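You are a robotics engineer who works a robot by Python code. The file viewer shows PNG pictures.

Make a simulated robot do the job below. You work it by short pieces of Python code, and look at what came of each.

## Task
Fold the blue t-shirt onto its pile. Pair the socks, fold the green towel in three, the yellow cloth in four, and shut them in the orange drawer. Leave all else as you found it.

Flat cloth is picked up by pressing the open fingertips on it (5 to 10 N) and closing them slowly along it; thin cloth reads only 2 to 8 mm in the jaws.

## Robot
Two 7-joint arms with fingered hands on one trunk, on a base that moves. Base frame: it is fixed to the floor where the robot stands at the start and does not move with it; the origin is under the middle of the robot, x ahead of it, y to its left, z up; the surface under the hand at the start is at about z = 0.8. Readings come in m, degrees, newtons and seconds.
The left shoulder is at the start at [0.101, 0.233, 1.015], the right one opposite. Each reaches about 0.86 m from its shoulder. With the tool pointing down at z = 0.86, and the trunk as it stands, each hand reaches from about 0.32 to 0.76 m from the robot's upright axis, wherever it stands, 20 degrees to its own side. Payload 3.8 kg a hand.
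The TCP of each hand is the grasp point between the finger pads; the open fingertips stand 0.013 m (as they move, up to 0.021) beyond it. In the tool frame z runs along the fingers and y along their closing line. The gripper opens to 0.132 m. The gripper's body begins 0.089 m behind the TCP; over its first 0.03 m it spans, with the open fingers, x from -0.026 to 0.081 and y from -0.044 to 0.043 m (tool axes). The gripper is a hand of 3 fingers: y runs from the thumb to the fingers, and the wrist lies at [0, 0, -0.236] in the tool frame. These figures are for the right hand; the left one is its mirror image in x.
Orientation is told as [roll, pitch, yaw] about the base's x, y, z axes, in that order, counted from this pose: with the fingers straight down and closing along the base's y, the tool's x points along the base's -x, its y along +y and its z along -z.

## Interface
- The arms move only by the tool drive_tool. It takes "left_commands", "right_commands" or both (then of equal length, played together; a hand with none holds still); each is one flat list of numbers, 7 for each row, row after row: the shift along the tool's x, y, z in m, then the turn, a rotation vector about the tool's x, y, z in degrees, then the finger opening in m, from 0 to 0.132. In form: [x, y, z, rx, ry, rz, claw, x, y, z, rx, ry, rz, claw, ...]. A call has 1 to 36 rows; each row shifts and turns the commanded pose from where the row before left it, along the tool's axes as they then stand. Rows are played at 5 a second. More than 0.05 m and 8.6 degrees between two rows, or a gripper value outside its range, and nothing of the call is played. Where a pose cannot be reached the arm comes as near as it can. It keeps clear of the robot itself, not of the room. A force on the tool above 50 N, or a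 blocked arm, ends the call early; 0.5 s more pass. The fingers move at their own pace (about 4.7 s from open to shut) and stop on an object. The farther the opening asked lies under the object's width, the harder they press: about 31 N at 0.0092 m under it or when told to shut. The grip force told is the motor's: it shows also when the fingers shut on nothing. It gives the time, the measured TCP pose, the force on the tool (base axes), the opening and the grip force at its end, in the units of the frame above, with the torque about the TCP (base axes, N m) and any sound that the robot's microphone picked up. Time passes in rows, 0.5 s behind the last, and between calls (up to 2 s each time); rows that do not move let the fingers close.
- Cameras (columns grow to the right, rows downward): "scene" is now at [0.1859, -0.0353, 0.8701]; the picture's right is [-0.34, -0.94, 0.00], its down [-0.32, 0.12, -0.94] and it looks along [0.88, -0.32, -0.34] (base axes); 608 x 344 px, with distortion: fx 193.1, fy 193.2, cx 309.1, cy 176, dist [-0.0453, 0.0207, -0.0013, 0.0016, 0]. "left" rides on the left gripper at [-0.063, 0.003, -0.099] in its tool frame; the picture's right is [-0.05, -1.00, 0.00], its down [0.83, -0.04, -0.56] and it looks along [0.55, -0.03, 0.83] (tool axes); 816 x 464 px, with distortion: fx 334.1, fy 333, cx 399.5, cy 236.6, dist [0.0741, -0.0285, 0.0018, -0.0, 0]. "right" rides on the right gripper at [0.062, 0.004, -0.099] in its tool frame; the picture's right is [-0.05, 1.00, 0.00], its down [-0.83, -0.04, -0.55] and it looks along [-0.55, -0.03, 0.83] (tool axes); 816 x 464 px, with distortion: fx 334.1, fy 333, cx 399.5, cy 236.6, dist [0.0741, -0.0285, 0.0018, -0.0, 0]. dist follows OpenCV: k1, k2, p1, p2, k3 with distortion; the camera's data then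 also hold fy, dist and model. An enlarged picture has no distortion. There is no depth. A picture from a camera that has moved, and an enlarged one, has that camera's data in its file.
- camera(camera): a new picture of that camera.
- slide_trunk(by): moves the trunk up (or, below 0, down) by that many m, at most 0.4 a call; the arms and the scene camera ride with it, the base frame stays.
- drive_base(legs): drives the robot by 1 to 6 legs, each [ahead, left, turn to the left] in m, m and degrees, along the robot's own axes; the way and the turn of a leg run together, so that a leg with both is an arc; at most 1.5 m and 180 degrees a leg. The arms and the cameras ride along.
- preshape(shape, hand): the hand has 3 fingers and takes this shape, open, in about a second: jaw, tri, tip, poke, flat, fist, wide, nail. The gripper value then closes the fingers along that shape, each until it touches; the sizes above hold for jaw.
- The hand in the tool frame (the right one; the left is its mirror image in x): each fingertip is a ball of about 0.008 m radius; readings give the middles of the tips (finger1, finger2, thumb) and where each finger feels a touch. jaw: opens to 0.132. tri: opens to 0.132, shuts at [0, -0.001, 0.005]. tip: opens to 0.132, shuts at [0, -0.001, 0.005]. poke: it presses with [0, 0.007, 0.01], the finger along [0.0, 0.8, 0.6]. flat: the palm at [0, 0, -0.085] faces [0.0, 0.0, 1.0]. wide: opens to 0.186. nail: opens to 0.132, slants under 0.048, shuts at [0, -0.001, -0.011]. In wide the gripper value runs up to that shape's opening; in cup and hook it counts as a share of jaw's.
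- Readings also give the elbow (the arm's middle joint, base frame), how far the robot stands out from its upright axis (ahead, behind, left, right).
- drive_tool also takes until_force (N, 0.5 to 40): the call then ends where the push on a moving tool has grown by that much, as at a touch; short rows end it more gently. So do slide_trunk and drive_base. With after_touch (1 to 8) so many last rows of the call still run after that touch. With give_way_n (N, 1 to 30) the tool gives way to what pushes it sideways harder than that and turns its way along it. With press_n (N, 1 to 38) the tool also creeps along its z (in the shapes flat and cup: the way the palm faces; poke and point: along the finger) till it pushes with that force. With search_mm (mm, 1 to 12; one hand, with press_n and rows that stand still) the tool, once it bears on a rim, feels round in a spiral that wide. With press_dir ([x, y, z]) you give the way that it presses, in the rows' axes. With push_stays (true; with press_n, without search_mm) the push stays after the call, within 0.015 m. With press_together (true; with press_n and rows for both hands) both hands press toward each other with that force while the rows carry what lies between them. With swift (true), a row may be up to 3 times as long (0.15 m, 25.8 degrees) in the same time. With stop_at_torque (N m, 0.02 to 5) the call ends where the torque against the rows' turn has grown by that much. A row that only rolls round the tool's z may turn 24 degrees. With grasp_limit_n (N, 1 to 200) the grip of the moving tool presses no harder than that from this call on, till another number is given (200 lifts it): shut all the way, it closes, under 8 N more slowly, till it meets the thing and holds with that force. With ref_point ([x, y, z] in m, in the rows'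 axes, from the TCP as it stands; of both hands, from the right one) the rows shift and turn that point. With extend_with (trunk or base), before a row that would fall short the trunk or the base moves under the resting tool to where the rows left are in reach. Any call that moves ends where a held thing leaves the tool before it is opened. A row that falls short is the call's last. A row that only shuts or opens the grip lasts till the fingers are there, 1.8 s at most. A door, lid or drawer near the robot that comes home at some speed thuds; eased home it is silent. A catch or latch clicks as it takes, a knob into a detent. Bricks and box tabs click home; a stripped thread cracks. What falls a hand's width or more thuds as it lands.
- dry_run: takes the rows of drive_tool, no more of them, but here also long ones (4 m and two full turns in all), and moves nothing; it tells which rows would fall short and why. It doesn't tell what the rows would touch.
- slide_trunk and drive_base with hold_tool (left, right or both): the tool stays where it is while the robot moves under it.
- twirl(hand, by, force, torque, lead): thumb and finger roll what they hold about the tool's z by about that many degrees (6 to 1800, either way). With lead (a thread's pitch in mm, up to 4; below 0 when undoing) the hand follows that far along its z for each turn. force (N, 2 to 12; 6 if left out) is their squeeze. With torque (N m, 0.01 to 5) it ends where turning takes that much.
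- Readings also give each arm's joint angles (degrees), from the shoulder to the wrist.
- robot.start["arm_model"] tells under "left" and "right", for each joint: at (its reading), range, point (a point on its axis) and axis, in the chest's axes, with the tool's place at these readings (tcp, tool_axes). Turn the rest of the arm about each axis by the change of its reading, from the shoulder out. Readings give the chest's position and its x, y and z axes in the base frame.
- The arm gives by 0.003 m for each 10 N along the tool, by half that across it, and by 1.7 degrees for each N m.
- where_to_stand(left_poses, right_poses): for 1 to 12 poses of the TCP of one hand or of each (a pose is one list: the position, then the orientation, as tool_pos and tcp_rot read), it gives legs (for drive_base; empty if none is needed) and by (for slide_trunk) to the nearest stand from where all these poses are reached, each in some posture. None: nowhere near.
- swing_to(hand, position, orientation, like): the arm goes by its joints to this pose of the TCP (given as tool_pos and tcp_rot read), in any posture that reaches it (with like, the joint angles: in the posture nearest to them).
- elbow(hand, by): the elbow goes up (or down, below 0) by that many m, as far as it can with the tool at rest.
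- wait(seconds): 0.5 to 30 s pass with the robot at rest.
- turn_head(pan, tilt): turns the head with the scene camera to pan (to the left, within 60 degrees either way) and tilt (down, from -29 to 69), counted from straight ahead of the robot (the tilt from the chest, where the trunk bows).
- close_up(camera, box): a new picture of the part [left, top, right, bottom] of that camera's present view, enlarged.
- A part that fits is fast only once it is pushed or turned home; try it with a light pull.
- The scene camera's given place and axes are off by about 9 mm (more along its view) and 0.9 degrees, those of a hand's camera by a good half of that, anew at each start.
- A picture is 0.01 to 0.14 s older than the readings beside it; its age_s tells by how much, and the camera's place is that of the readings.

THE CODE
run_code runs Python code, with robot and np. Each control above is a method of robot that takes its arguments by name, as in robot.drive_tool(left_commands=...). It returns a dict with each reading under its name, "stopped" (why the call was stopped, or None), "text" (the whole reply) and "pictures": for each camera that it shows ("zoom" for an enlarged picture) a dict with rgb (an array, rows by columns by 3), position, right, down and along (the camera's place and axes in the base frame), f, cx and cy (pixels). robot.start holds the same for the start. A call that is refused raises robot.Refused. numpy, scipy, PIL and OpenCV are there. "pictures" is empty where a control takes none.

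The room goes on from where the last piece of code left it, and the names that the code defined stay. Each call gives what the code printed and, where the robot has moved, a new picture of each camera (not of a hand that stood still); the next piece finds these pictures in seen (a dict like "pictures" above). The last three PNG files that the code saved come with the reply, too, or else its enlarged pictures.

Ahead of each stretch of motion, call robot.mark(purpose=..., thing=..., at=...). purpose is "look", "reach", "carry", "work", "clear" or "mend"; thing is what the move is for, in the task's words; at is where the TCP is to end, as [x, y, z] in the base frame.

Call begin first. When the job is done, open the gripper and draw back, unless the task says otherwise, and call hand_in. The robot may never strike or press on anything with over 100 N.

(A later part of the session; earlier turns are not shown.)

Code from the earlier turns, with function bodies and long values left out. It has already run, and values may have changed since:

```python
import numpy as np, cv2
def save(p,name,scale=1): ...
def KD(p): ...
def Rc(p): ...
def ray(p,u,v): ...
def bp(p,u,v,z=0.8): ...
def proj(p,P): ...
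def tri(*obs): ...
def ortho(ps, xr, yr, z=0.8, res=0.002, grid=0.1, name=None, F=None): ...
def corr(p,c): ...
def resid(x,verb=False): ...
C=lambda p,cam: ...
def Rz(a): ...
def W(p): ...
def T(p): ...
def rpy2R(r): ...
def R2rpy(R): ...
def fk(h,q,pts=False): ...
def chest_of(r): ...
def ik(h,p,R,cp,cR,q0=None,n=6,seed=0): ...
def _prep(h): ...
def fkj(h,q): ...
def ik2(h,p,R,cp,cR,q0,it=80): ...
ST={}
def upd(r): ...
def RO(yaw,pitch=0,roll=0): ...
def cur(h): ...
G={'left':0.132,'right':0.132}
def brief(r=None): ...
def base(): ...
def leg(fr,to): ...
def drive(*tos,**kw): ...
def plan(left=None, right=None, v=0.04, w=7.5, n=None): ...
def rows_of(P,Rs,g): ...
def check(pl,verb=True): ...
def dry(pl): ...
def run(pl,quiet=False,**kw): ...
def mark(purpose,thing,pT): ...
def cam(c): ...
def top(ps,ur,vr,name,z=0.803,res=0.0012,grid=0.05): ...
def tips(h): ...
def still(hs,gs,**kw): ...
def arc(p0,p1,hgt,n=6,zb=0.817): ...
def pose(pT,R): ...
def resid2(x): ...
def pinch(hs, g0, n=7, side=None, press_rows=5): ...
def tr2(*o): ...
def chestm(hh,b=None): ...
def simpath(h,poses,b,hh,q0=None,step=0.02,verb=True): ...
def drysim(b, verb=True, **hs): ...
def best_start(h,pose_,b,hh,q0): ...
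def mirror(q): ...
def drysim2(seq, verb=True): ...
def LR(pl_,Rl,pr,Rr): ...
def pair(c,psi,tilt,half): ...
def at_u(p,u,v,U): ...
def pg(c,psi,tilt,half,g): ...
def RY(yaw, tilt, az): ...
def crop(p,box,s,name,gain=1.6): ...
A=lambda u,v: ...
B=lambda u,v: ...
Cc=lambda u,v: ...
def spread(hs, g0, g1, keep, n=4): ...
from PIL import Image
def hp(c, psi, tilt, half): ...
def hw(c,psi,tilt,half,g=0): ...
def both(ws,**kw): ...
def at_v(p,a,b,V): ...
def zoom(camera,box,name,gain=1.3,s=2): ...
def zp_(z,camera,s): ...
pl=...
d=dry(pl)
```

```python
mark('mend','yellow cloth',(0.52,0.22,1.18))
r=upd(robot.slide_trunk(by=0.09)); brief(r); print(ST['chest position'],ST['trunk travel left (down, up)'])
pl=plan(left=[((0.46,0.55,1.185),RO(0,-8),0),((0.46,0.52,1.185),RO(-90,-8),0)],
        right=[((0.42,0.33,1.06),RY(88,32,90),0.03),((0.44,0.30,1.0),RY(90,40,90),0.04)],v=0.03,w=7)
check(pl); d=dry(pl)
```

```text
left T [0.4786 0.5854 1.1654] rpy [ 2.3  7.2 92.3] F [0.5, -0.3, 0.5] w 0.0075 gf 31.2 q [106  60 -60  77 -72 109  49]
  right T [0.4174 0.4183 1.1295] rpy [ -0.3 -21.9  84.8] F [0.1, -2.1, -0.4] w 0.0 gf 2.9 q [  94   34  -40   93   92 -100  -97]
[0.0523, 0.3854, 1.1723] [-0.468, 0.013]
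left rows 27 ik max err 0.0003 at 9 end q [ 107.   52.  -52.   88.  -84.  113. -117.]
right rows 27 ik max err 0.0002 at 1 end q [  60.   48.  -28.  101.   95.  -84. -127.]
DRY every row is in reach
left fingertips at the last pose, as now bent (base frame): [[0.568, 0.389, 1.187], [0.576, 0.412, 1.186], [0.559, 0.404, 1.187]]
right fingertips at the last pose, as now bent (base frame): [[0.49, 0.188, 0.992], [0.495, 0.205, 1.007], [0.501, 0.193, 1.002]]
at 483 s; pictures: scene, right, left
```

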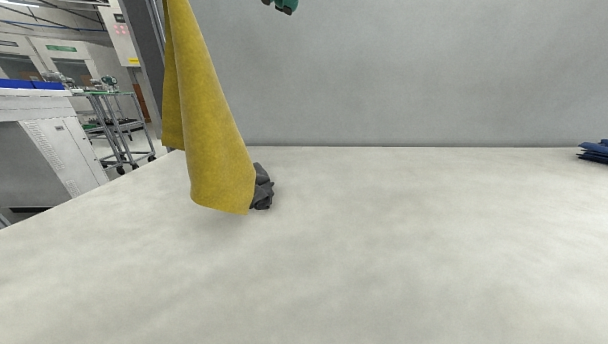

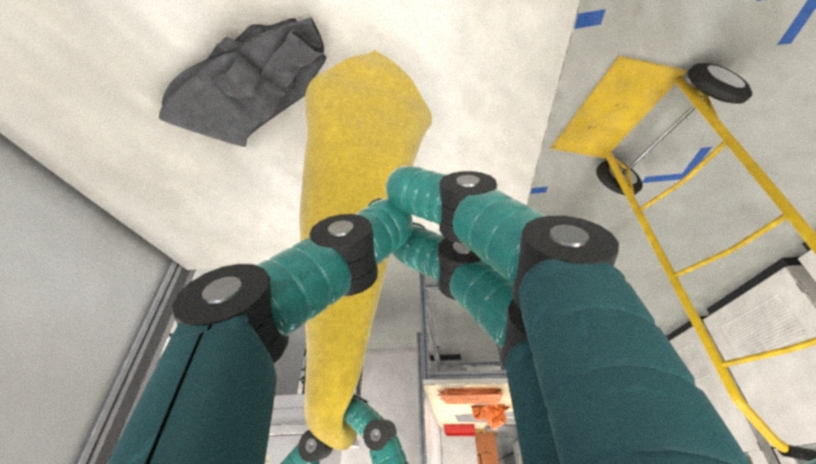

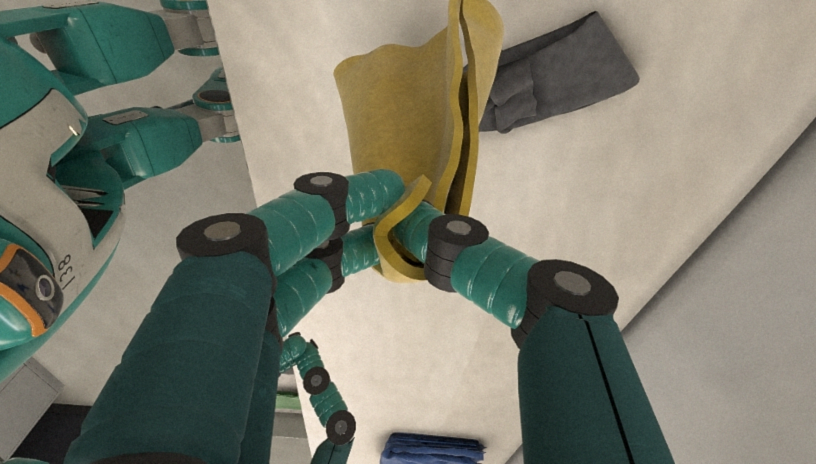

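```python
run(pl)
r=drive([0.04,0.08,0])
r=upd(robot.wait(seconds=1.0))
ps=cam('scene'); pl_=cam('left'); pr_=cam('right'); Image.fromarray(ps['rgb']).resize((1216,688)).save('s.png')
```

```text
> left joints allow a turn about the tool's z of: [50.0, -300.0]
  > right joints allow a turn about the tool's z of: [300.0, -40.0]
  left T [0.459  0.5196 1.1885] rpy [  8.2   0.  -89.8] F [0.8, 0.3, 0.6] w 0.0062 gf 30.8 q [ 116   56  -68   88  -75  104 -119]
  right T [0.4391 0.2996 1.003 ] rpy [ -0.1 -40.   90.2] F [0.9, -1.6, -0.2] w 0.0396 gf 0.1 q [  60   48  -28  101   95  -84 -127]
base [ 0.0383  0.0752 -0.3   ]
  left T [0.5273 0.214  1.1887] rpy [  8.2   0.  -89.2] F [0.9, 0.4, 1.1] w 0.0062 gf 31.2 q [ 116   56  -68   88  -75  104 -119]
  right T [ 0.5097 -0.0063  1.003 ] rpy [ -0.2 -40.   90.8] F [0.5, -1.7, -0.2] w 0.0398 gf 0.0 q [  60   48  -28  101   95  -84 -127]
at 498 s; pictures: scene, right, left, s.png
```

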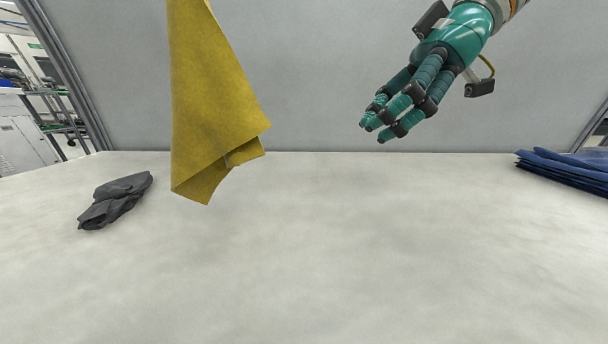

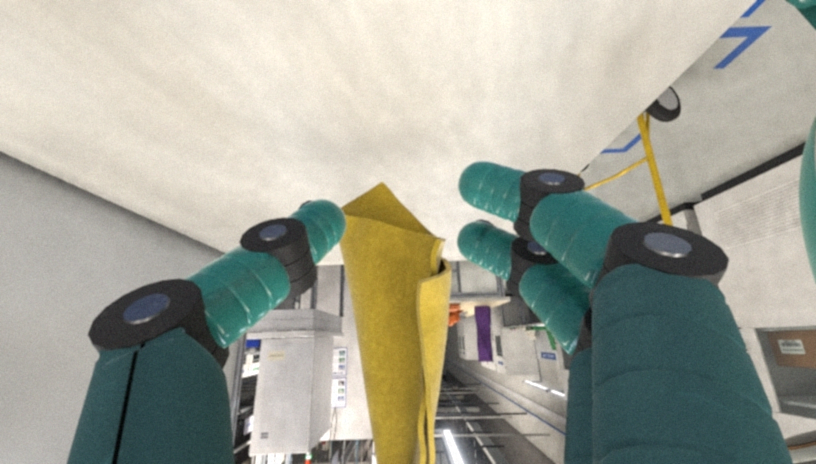

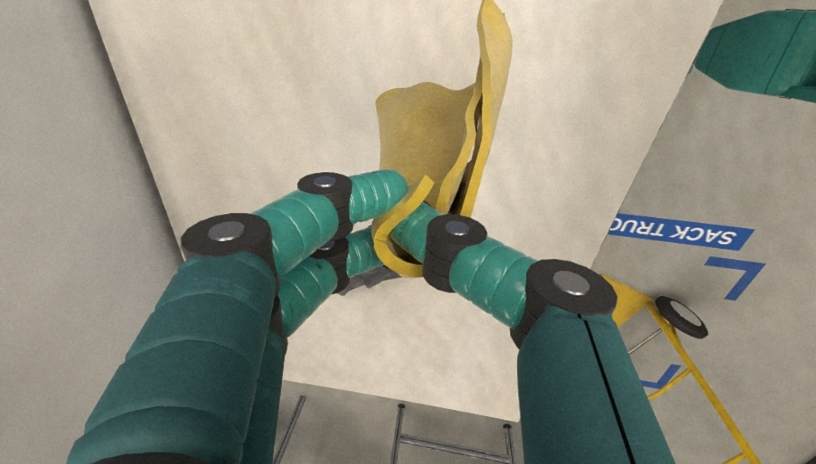

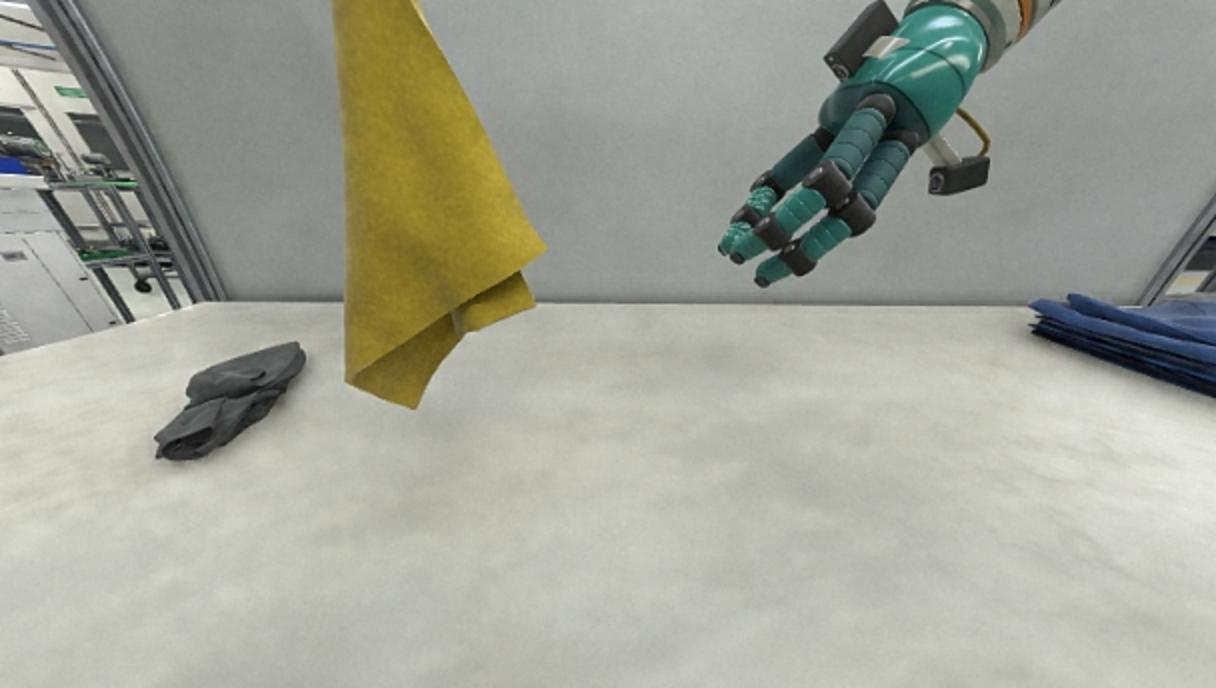

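```python
z1=zoom('scene',[160,80,320,215],'z1',s=1.8); z2=zoom('right',[320,170,500,340],'z2',gain=1.1,s=1.5); z3=zoom('left',[350,0,550,290],'z3',gain=1.2,s=1.5)
Z1=C(z1,'scene'); ZR=C(z2,'right'); ZL=C(z3,'left')
print(ST['left_gripper_width'])
```

```text
0.0062
at 499 s; pictures: z1.png, z2.png, z3.png
```

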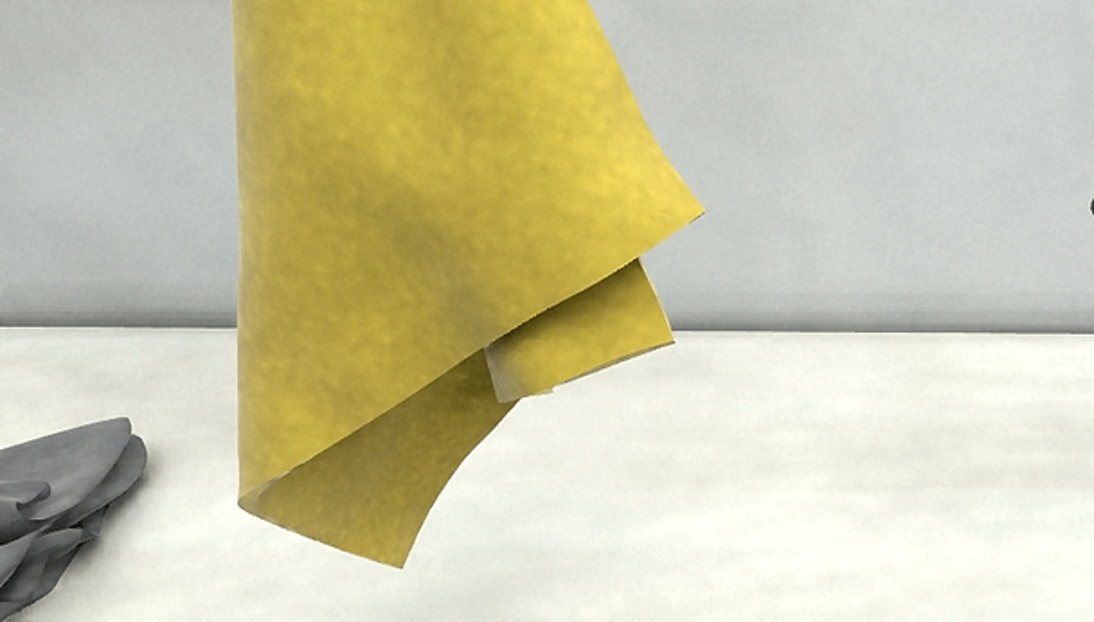

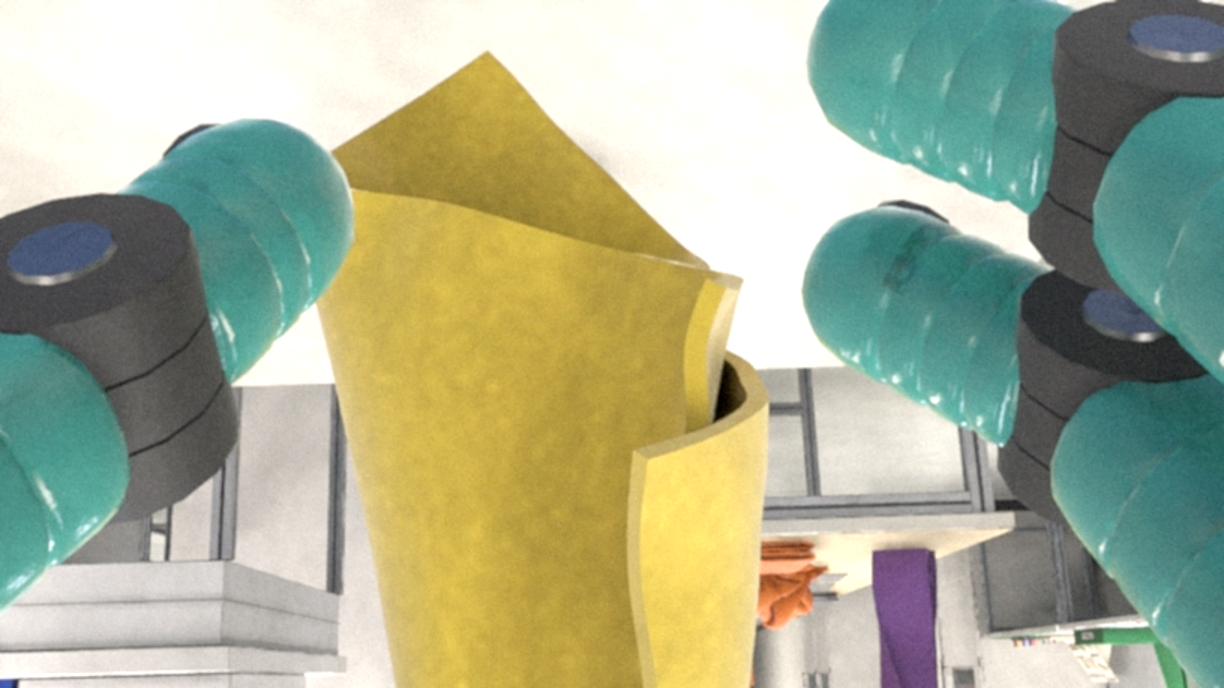

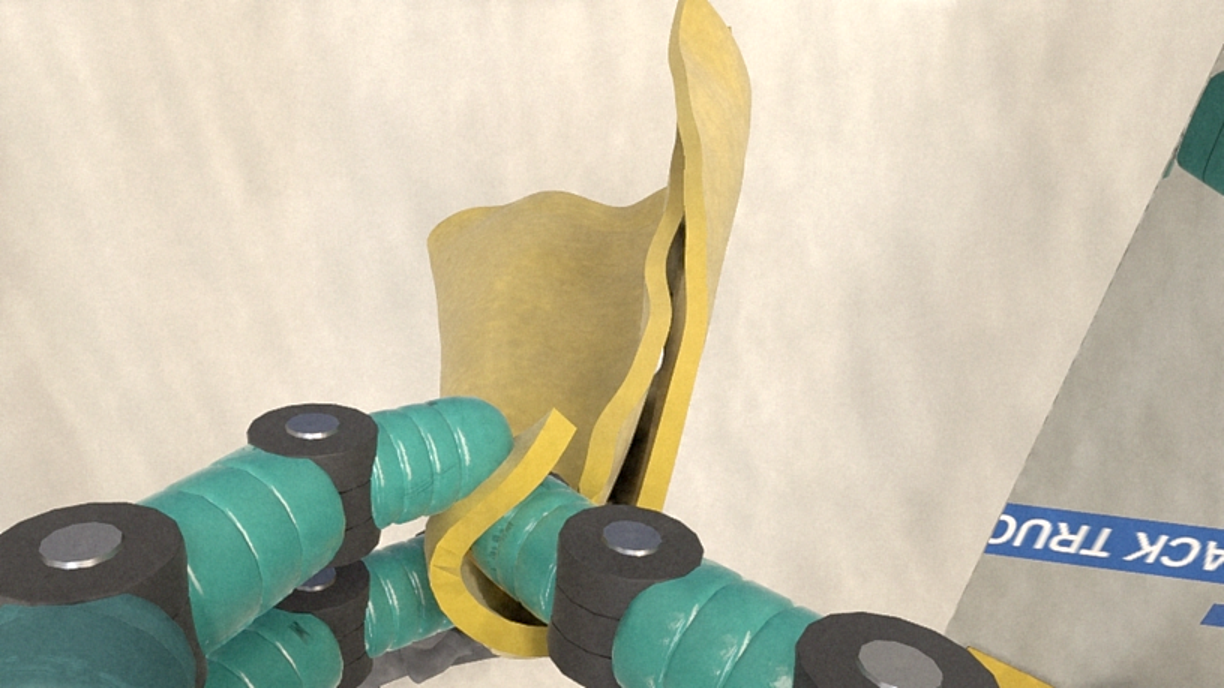

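```python
F_=tr2((Z1,703/1.8,213/1.8),(ZR,642/1.5,453/1.5)); N_=tr2((Z1,674/1.8,343/1.8),(ZR,722/1.5,277/1.5)); Z_=tr2((Z1,402/1.8,568/1.8),(ZR,488/1.5,52/1.5))
print('F',F_,'N',N_,'Z',Z_)
uN=N_[0][0]
for nm,(a,b) in {'cross':(638,258),'Nfold':(500,402),'Fhem over Nfold':(485,347),'Fhem up':(590,0)}.items(): print(nm,at_u(Z1,a/1.8,b/1.8,uN-0.003))
print('left tcp',T(cur('left')[0]),'cam',T(Z1['position']))
```

```text
F (array([0.501, 0.134, 1.   ]), array([0.001, 0.001])) N (array([0.484, 0.142, 0.965]), array([0.001, 0.001])) Z (array([0.542, 0.276, 0.849]), array([0.003, 0.003]))
cross [0.481 0.149 0.99 ]
Nfold [0.481 0.195 0.946]
Fhem over Nfold [0.481 0.197 0.963]
Fhem up [0.481 0.154 1.054]
left tcp [0.5274 0.2143 1.1888] cam [0.2394 0.086  1.0471]
at 499 s; pictures: none, as the robot has not moved
```

```python
mark('reach','yellow cloth',(0.485,0.157,0.973))
r=upd(robot.preshape(shape='tip',hand='right')); brief(r); print(ST['right_fingertips'],ST['right_gripper_width'],ST['right_shape'])
G['right']=float(min(0.132,ST['right_gripper_width']))
ps=cam('scene'); crop(ps,(320,0,520,170),5,'c1',gain=1.2); pr_=cam('right'); Image.fromarray(pr_['rgb']).save('r.png')
```

```text
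left T [0.5274 0.2143 1.1888] rpy [  8.2   0.  -89.2] F [0.9, 0.1, 1.1] w 0.0062 gf 31.2 q [ 116   56  -68   88  -75  104 -119]
  right T [ 0.5097 -0.0061  1.0031] rpy [ -0.2 -40.   90.8] F [0.7, -1.5, -0.3] w 0.1308 gf 0.1 q [  60   48  -28  101   95  -84 -127]
[[0.0119, 0.0731, 0.0048], [-0.0117, 0.0725, 0.0047], [0.0003, -0.0747, 0.0042]] 0.1308 tip
at 501 s; pictures: scene, right, c1.png, r.png
```

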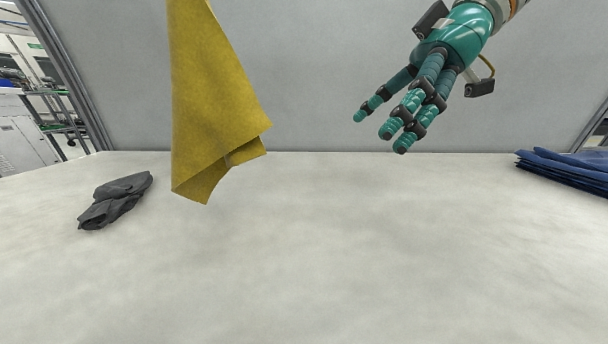

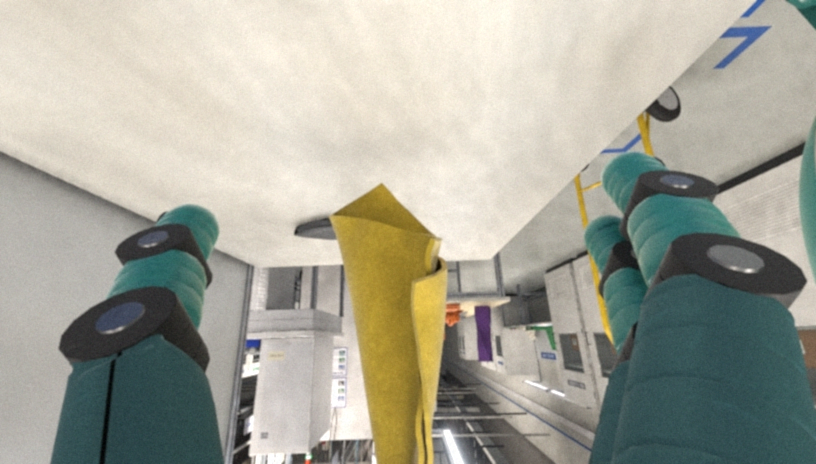

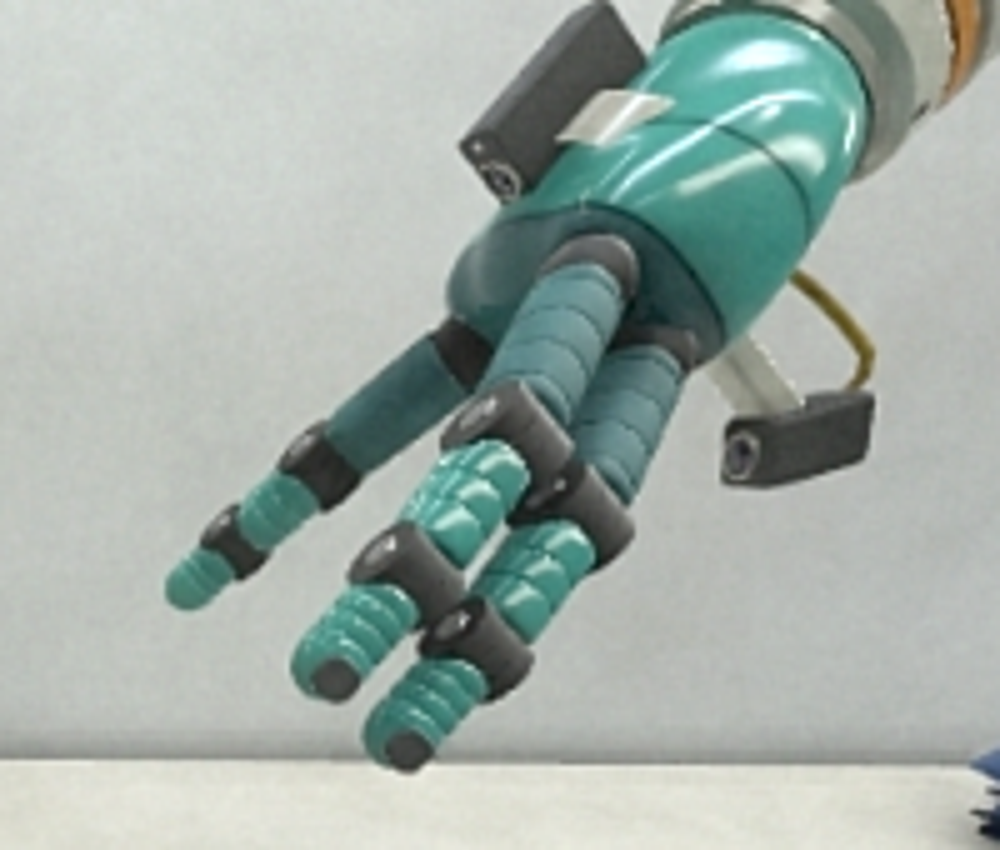

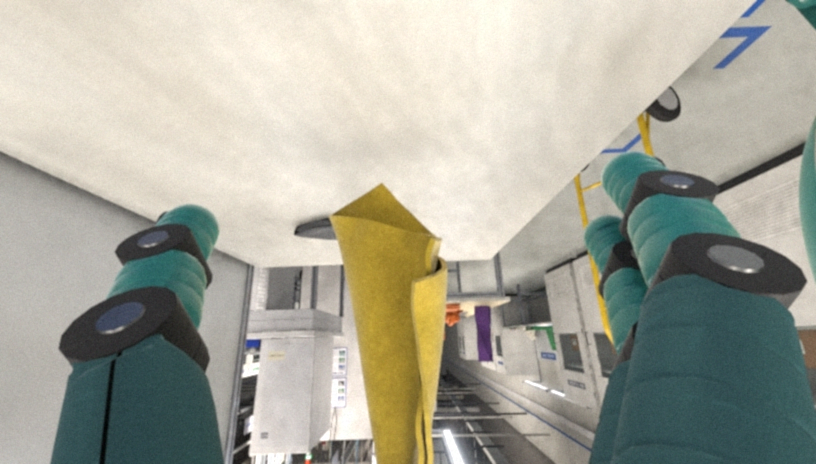

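```python
pl=plan(right=[((0.495,0.07,0.985),RY(90,36,90),0.08),((0.486,0.112,0.972),RY(90,33,90),0.04)],v=0.015,n=[7,6])
check(pl); d=dry(pl)
if 'every row' in d['text']:
    run(pl); print(ST['right_fingertips'],tips('right').round(3))
    z1=zoom('scene',[200,80,340,200],'z1',s=1.8); z2=zoom('right',[280,100,540,340],'z2',gain=1.1,s=1.5)
    Z1=C(z1,'scene'); ZR=C(z2,'right')
```

```text
right rows 13 ik max err 0.0003 at 2 end q [  69.   34.  -41.  101.   81.  -83. -110.]
DRY every row is in reach
right fingertips at the last pose, as now bent (base frame): [[0.425, 0.009, 0.962], [0.429, 0.028, 0.975], [0.572, -0.016, 0.969]]
  > right joints allow a turn about the tool's z of: [290.0, -60.0]
  left T [0.5274 0.2143 1.1887] rpy [  8.2   0.  -89.2] F [0.8, 0.1, 1.1] w 0.0062 gf 31.2 q [ 116   56  -68   88  -75  104 -119]
  right T [0.4857 0.1116 0.9724] rpy [ -0.  -33.1  89.8] F [0.7, -2.0, -0.2] w 0.0387 gf 0.1 q [  69   34  -41  102   81  -83 -110]
[[0.0117, 0.0272, 0.0044], [-0.012, 0.0272, 0.0042], [0.0002, -0.0241, 0.0029]] [[0.459 0.104 0.962]
 [0.459 0.124 0.975]
 [0.51  0.113 0.97 ]]
at 504 s; pictures: scene, right, z1.png, z2.png
```

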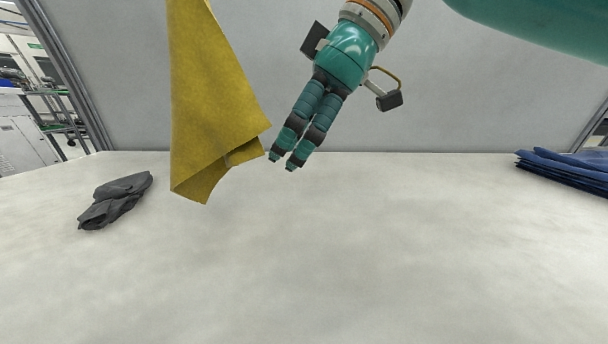

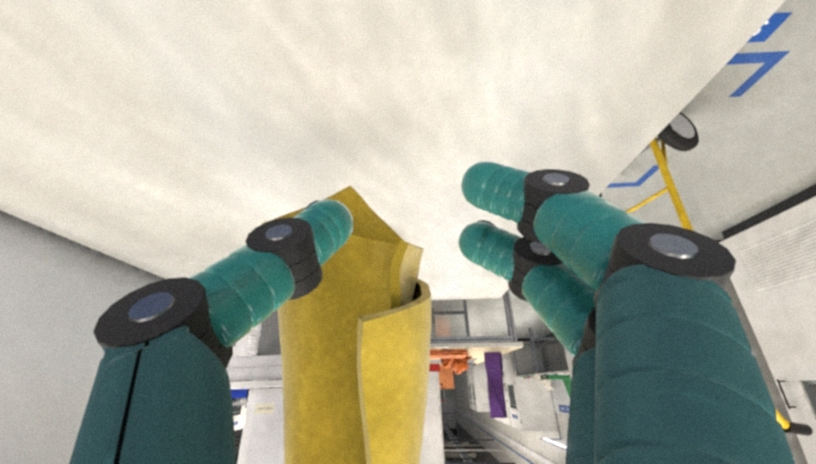

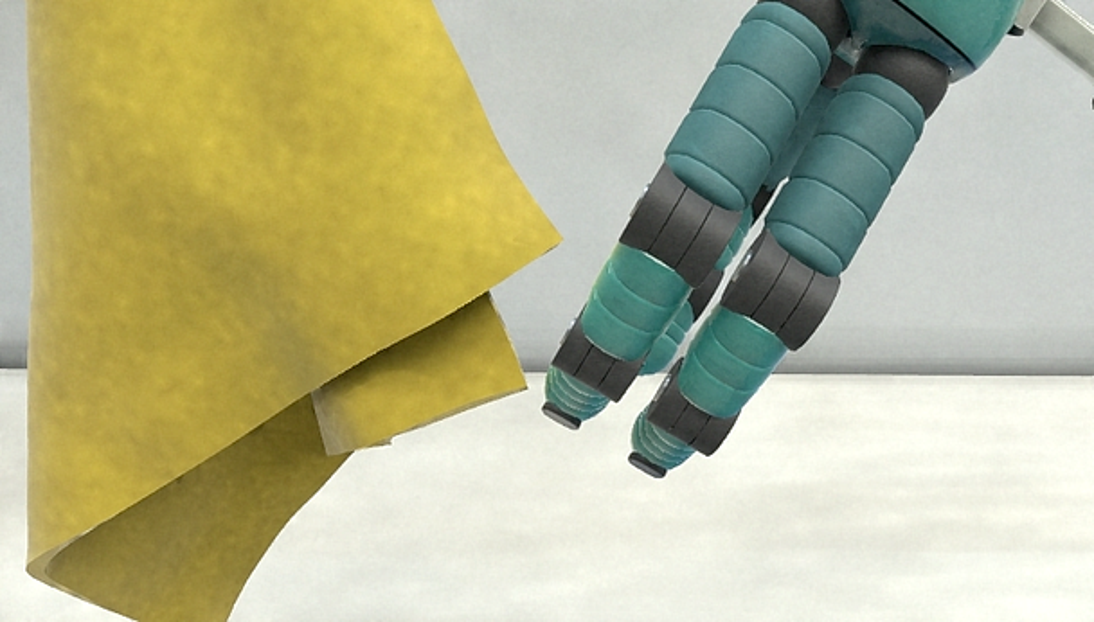

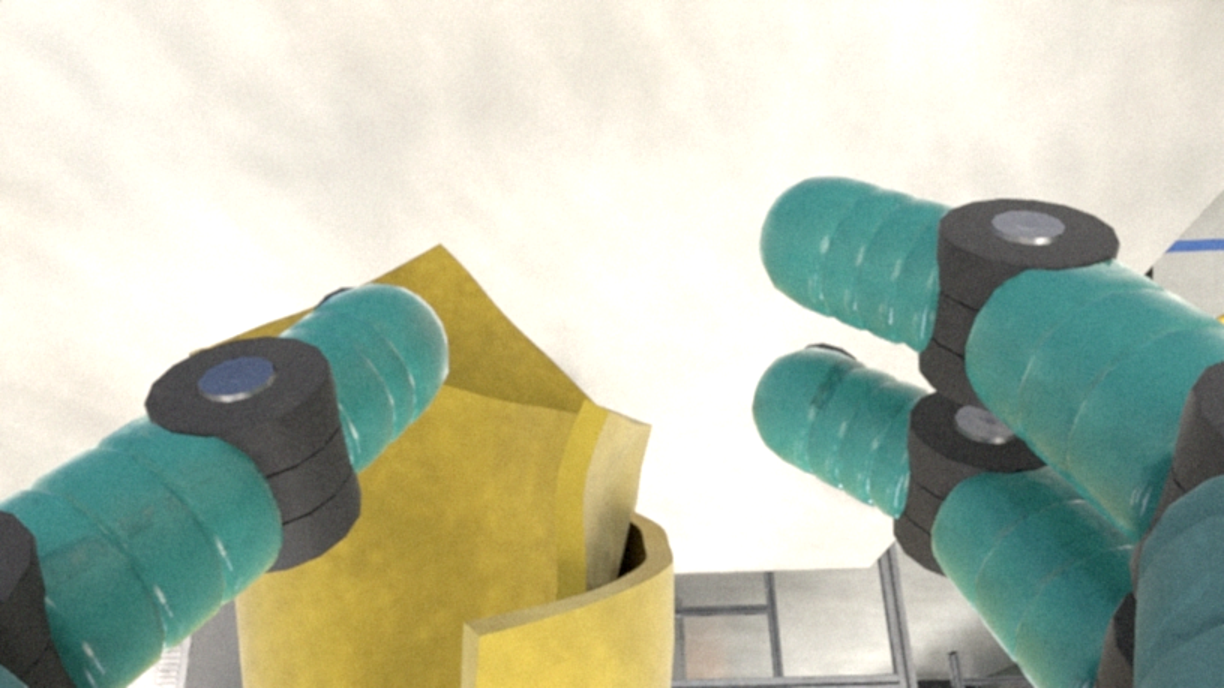

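```python
def curve(p1,c1,s1,p2,c2,s2,n=60):
    c2=np.array(c2,float); t=np.r_[0,np.cumsum(np.linalg.norm(np.diff(c2,axis=0),axis=1))]; tt=np.linspace(0,t[-1],400)
    C2=np.c_[np.interp(tt,t,c2[:,0]),np.interp(tt,t,c2[:,1])]
    out=[]
    for a in c1:
        best=min(((np.max(e),X) for X,e in (tri((p1,a[0]/s1,a[1]/s1),(p2,b[0]/s2,b[1]/s2)) for b in C2)),key=lambda x:x[0])
        out.append(np.r_[T(best[1]),best[0]])
    return np.array(out).round(4)
print('F lower hem\n',curve(ZR,[(475,632),(540,615),(600,592),(645,572),(668,550)],1.5,Z1,[(562,242),(490,293),(400,343),(310,395),(200,463),(60,548)],1.8))
print('N',tr2((Z1,526/1.8,388/1.8),(ZR,600/1.5,408/1.5)),'F',tr2((Z1,562/1.8,242/1.8),(ZR,475/1.5,630/1.5)))
pr_=cam('right'); ps=cam('scene')
print('F side hem\n',curve(pr_,[(360,340),(360,380),(362,420),(367,460)],1,ps,[(271,125),(257,98),(240,62),(222,28),(208,0)],1))
print('N side hem\n',curve(ZR,[(590,450),(578,500),(570,550),(570,590)],1.5,Z1,[(526,388),(508,340),(490,293)],1.8))
```

```text
F lower hem
 [[0.5015 0.1351 0.9987 0.0008]
 [0.4932 0.1367 0.9973 0.    ]
 [0.4853 0.1433 0.9933 0.    ]
 [0.4788 0.1504 0.9891 0.    ]
 [0.4747 0.1626 0.983  0.    ]]
N (array([0.484, 0.144, 0.964]), array([0.001, 0.001])) F (array([0.502, 0.135, 0.999]), array([0.001, 0.001]))
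F side hem
 [[0.503  0.1399 1.0062 0.    ]
 [0.5036 0.1464 1.02   0.    ]
 [0.5035 0.1526 1.0337 0.    ]
 [0.502  0.1577 1.0471 0.    ]]
N side hem
 [[0.4864 0.1466 0.9708 0.    ]
 [0.4885 0.1493 0.9779 0.    ]
 [0.49   0.1517 0.9851 0.    ]
 [0.4898 0.1525 0.989  0.002 ]]
at 504 s; pictures: none, as the robot has not moved
```

```python
for t in tips('right'): print(t.round(4),np.array(proj(Z1,W(t)))*1.8,np.array(proj(ZR,W(t)))*1.5)
tgt=np.array([0.481,0.1664,0.9694]); print(np.array(proj(Z1,W(tgt)))*1.8)
im=Image.open('z1.png').convert('RGB'); from PIL import ImageDraw; dr=ImageDraw.Draw(im)
for t in list(tips('right'))+[tgt]:
    x,y=np.array(proj(Z1,W(t))).ravel()[:2]*1.8; rr=0.008*Z1['f']*1.8/np.linalg.norm(W(t)-Z1['position']); dr.ellipse([x-rr,y-rr,x+rr,y+rr],outline=(255,0,0))
im.save('c1.png')
```

```text
[0.4585 0.1043 0.9623] [[670.6693 428.7898]] [[811.1196 248.7073]]
[0.4586 0.124  0.9754] [[584.2833 375.3555]] [[797.523  417.0936]]
[0.5099 0.1129 0.9699] [[652.676  337.9032]] [[384.815  358.8309]]
[[433.3651 369.3497]]
at 504 s; pictures: c1.png
```

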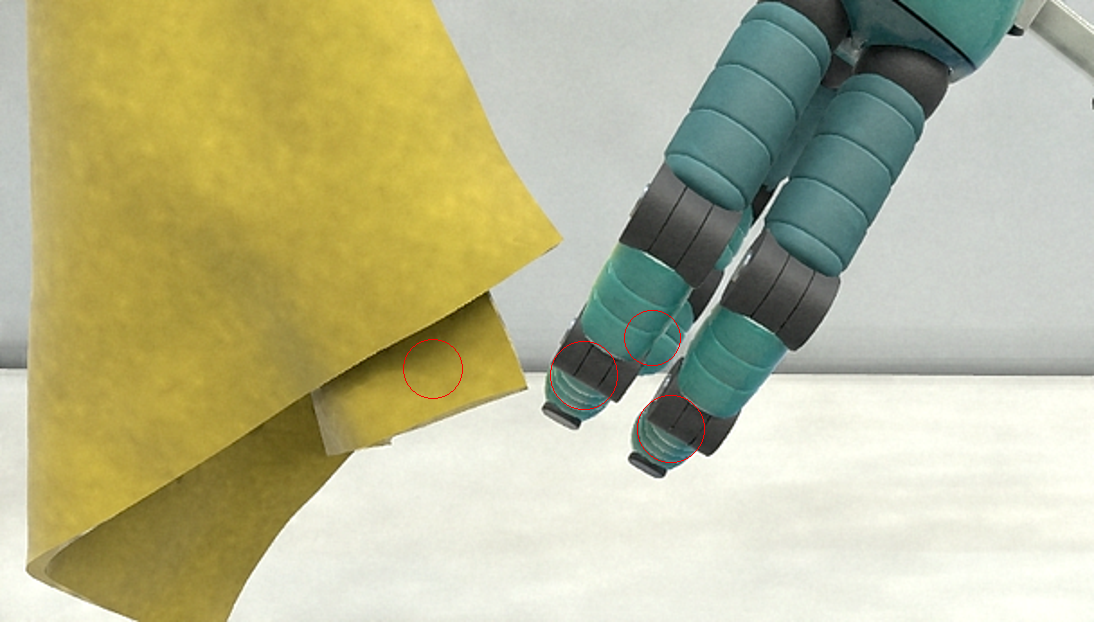

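```python
pl=plan(right=[((0.484,0.162,0.9755),RY(90,28,90),0.044)],v=0.01)
run(pl); print(tips('right').round(4))
z1=zoom('scene',[190,80,330,200],'z1',s=1.8); z2=zoom('right',[280,100,540,340],'z2',gain=1.1,s=1.5)
```

```text
> right joints allow a turn about the tool's z of: [290.0, -60.0]
  left T [0.5273 0.2145 1.1887] rpy [  8.2   0.  -89.2] F [0.7, 0.2, 1.2] w 0.0062 gf 31.1 q [ 116   56  -68   88  -75  104 -119]
  right T [0.4834 0.1624 0.9752] rpy [ -0.2 -27.8  90.2] F [0.4, -2.0, -0.1] w 0.0439 gf 0.1 q [  76   26  -46   95   78  -86 -105]
[[0.4529 0.1543 0.9649]
 [0.4532 0.1757 0.9766]
 [0.5151 0.1641 0.9724]]
at 505 s; pictures: scene, right, z1.png, z2.png
```

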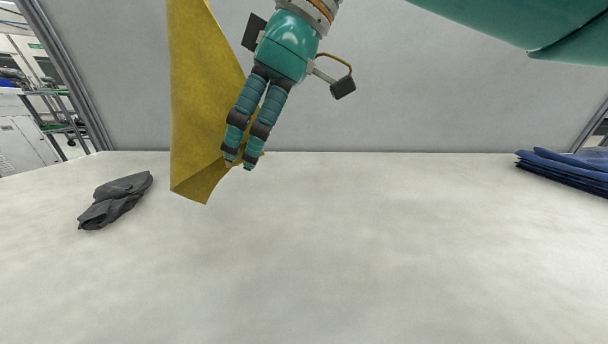

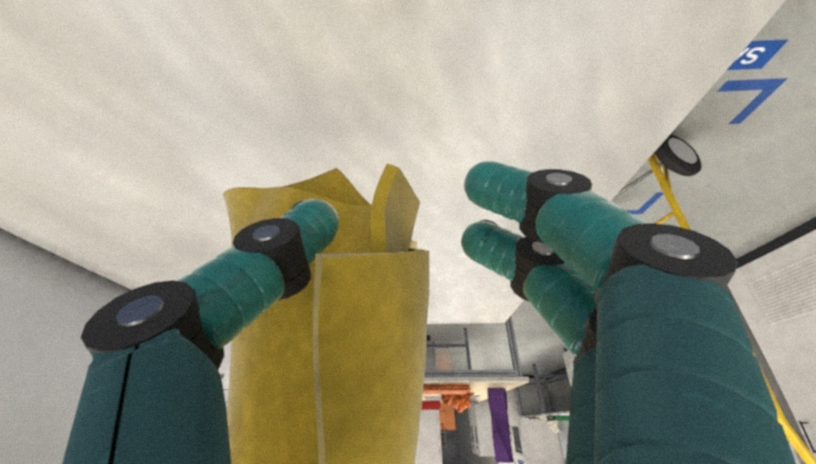

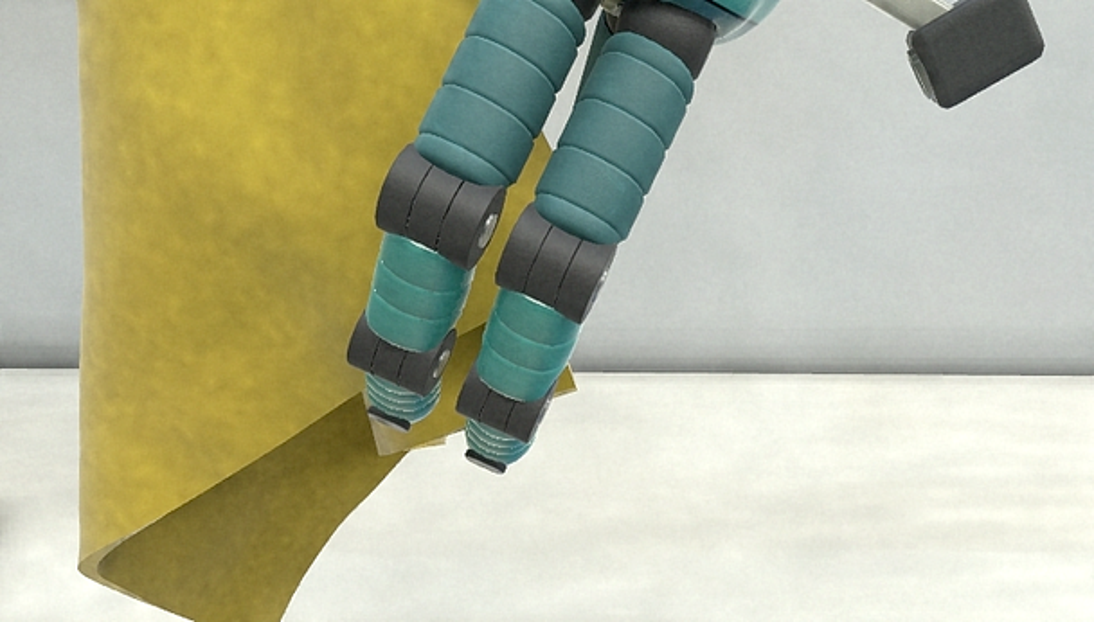

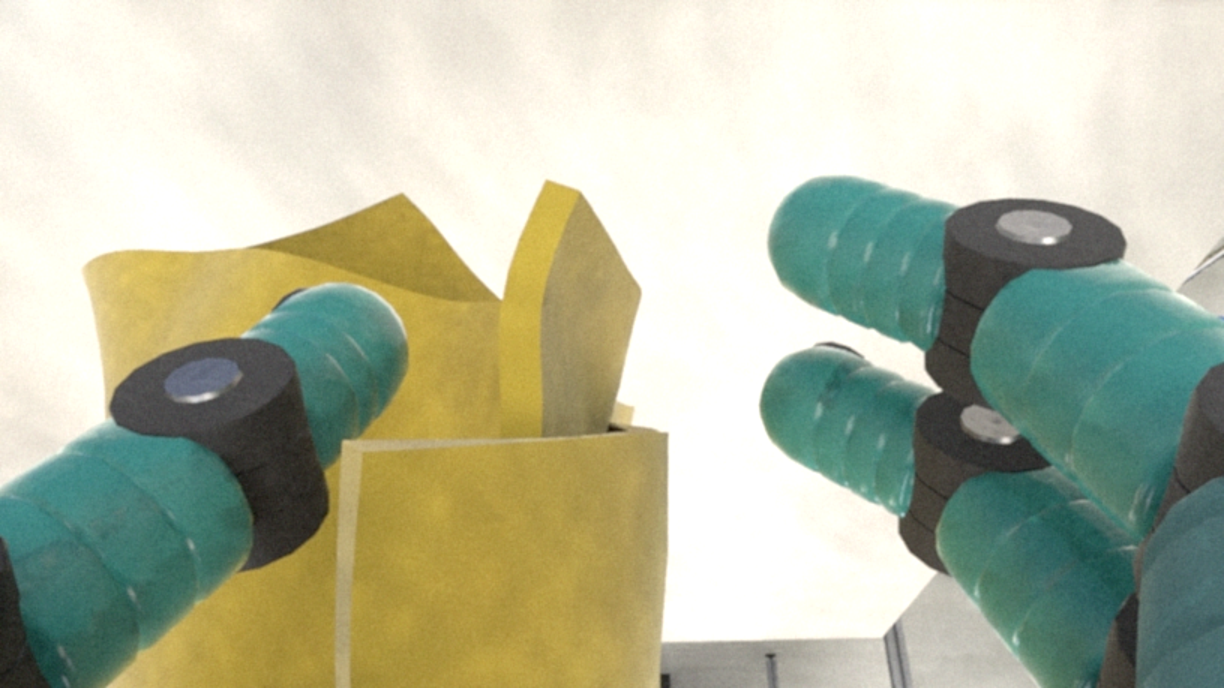

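```python
pl=plan(right=[((0.481,0.1625,0.9745),None,0.0)],n=9); run(pl,quiet=True)
r=still(['right'],[0]*4); brief(r); print(ST['right_fingertips'])
z1=zoom('scene',[190,80,330,200],'z1',s=1.8); z2=zoom('right',[280,100,540,340],'z2',gain=1.1,s=1.5)
```

```text
> right joints allow a turn about the tool's z of: [290.0, -60.0]
  left T [0.5274 0.2143 1.1887] rpy [  8.2   0.  -89.2] F [0.7, 0.1, 1.0] w 0.0062 gf 31.1 q [ 116   56  -68   88  -75  104 -119]
  right T [0.4814 0.1619 0.975 ] rpy [ -0.2 -27.9  90.2] F [0.4, -1.9, -0.5] w 0.0094 gf 30.8 q [  76   26  -46   96   78  -86 -105]
[[0.0117, 0.0055, 0.0025], [-0.0119, 0.0068, 0.0015], [-0.0004, -0.0051, -0.0004]]
at 510 s; pictures: scene, right, z1.png, z2.png
```

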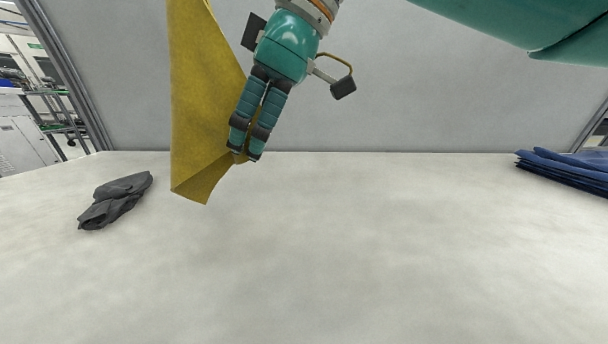

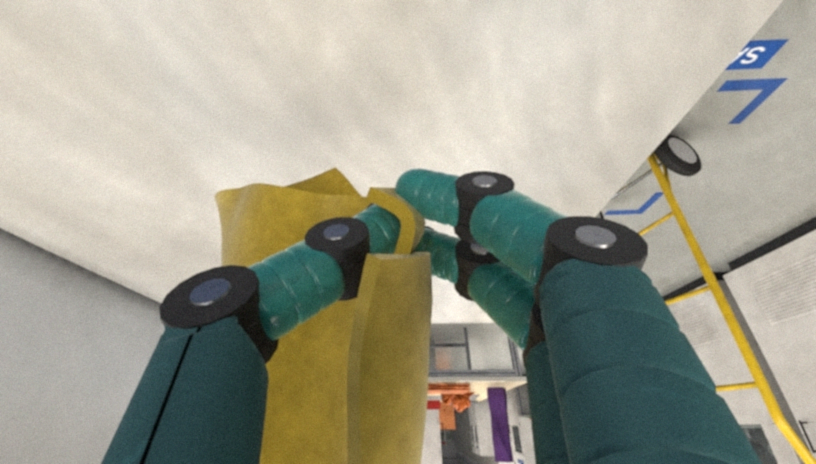

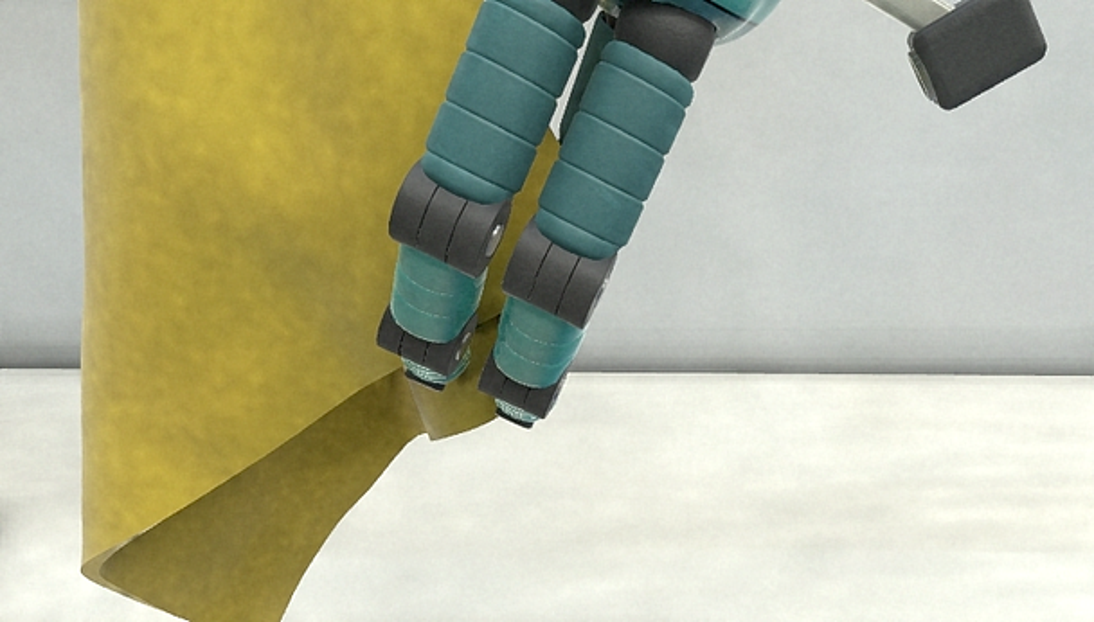

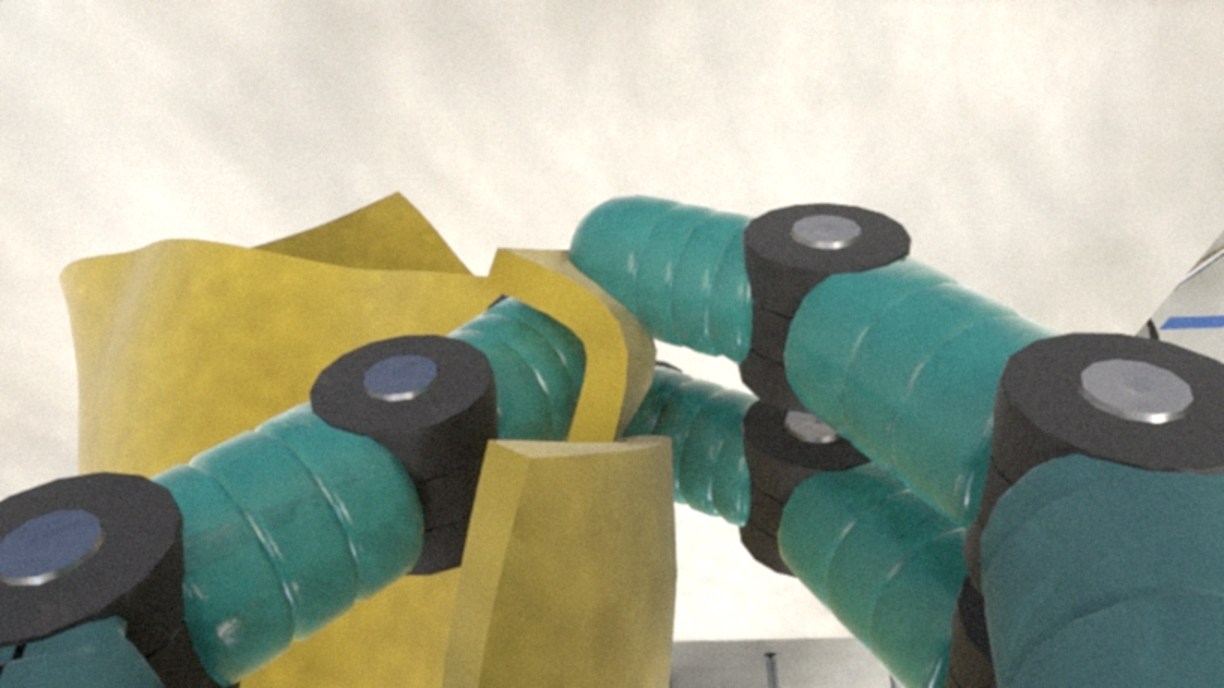

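```python
mark('work','yellow cloth',(0.53,0.0,1.12))
pl=plan(left=[((0.527,0.214,1.18),None,0),((0.527,0.214,1.155),RY(-90,8,-30),0)],
        right=[((0.49,0.115,1.01),RY(90,30,90),0),((0.515,0.045,1.07),RY(90,38,90),0)],v=0.014,w=4)
check(pl); d=dry(pl)
if 'every row' in d['text']:
    run(pl)
    ps=cam('scene'); Image.fromarray(ps['rgb']).resize((1216,688)).save('s.png')
```

```text
left rows 12 ik max err 0.0001 at 12 end q [ 111.   59.  -67.   92.  -75.   98. -120.]
right rows 12 ik max err 0.0003 at 8 end q [  73.   42.  -29.   98.   94.  -90. -117.]
DRY every row is in reach
left fingertips at the last pose, as now bent (base frame): [[0.564, 0.076, 1.153], [0.572, 0.099, 1.152], [0.557, 0.09, 1.153]]
right fingertips at the last pose, as now bent (base frame): [[0.505, -0.079, 1.06], [0.508, -0.06, 1.075], [0.517, -0.073, 1.069]]
  > left joints allow a turn about the tool's z of: [50.0, -300.0]
  > right joints allow a turn about the tool's z of: [290.0, -50.0]
  left T [0.527  0.2136 1.155 ] rpy [  6.9  -4.  -90.3] F [0.6, 0.1, 1.2] w 0.0062 gf 30.6 q [ 111   59  -66   92  -75   98 -120]
  right T [0.5157 0.0453 1.069 ] rpy [  0.2 -37.8  90.1] F [0.4, -2.1, -0.7] w 0.0092 gf 30.9 q [  73   42  -29   97   94  -90 -117]
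at 513 s; pictures: scene, right, left, s.png
```

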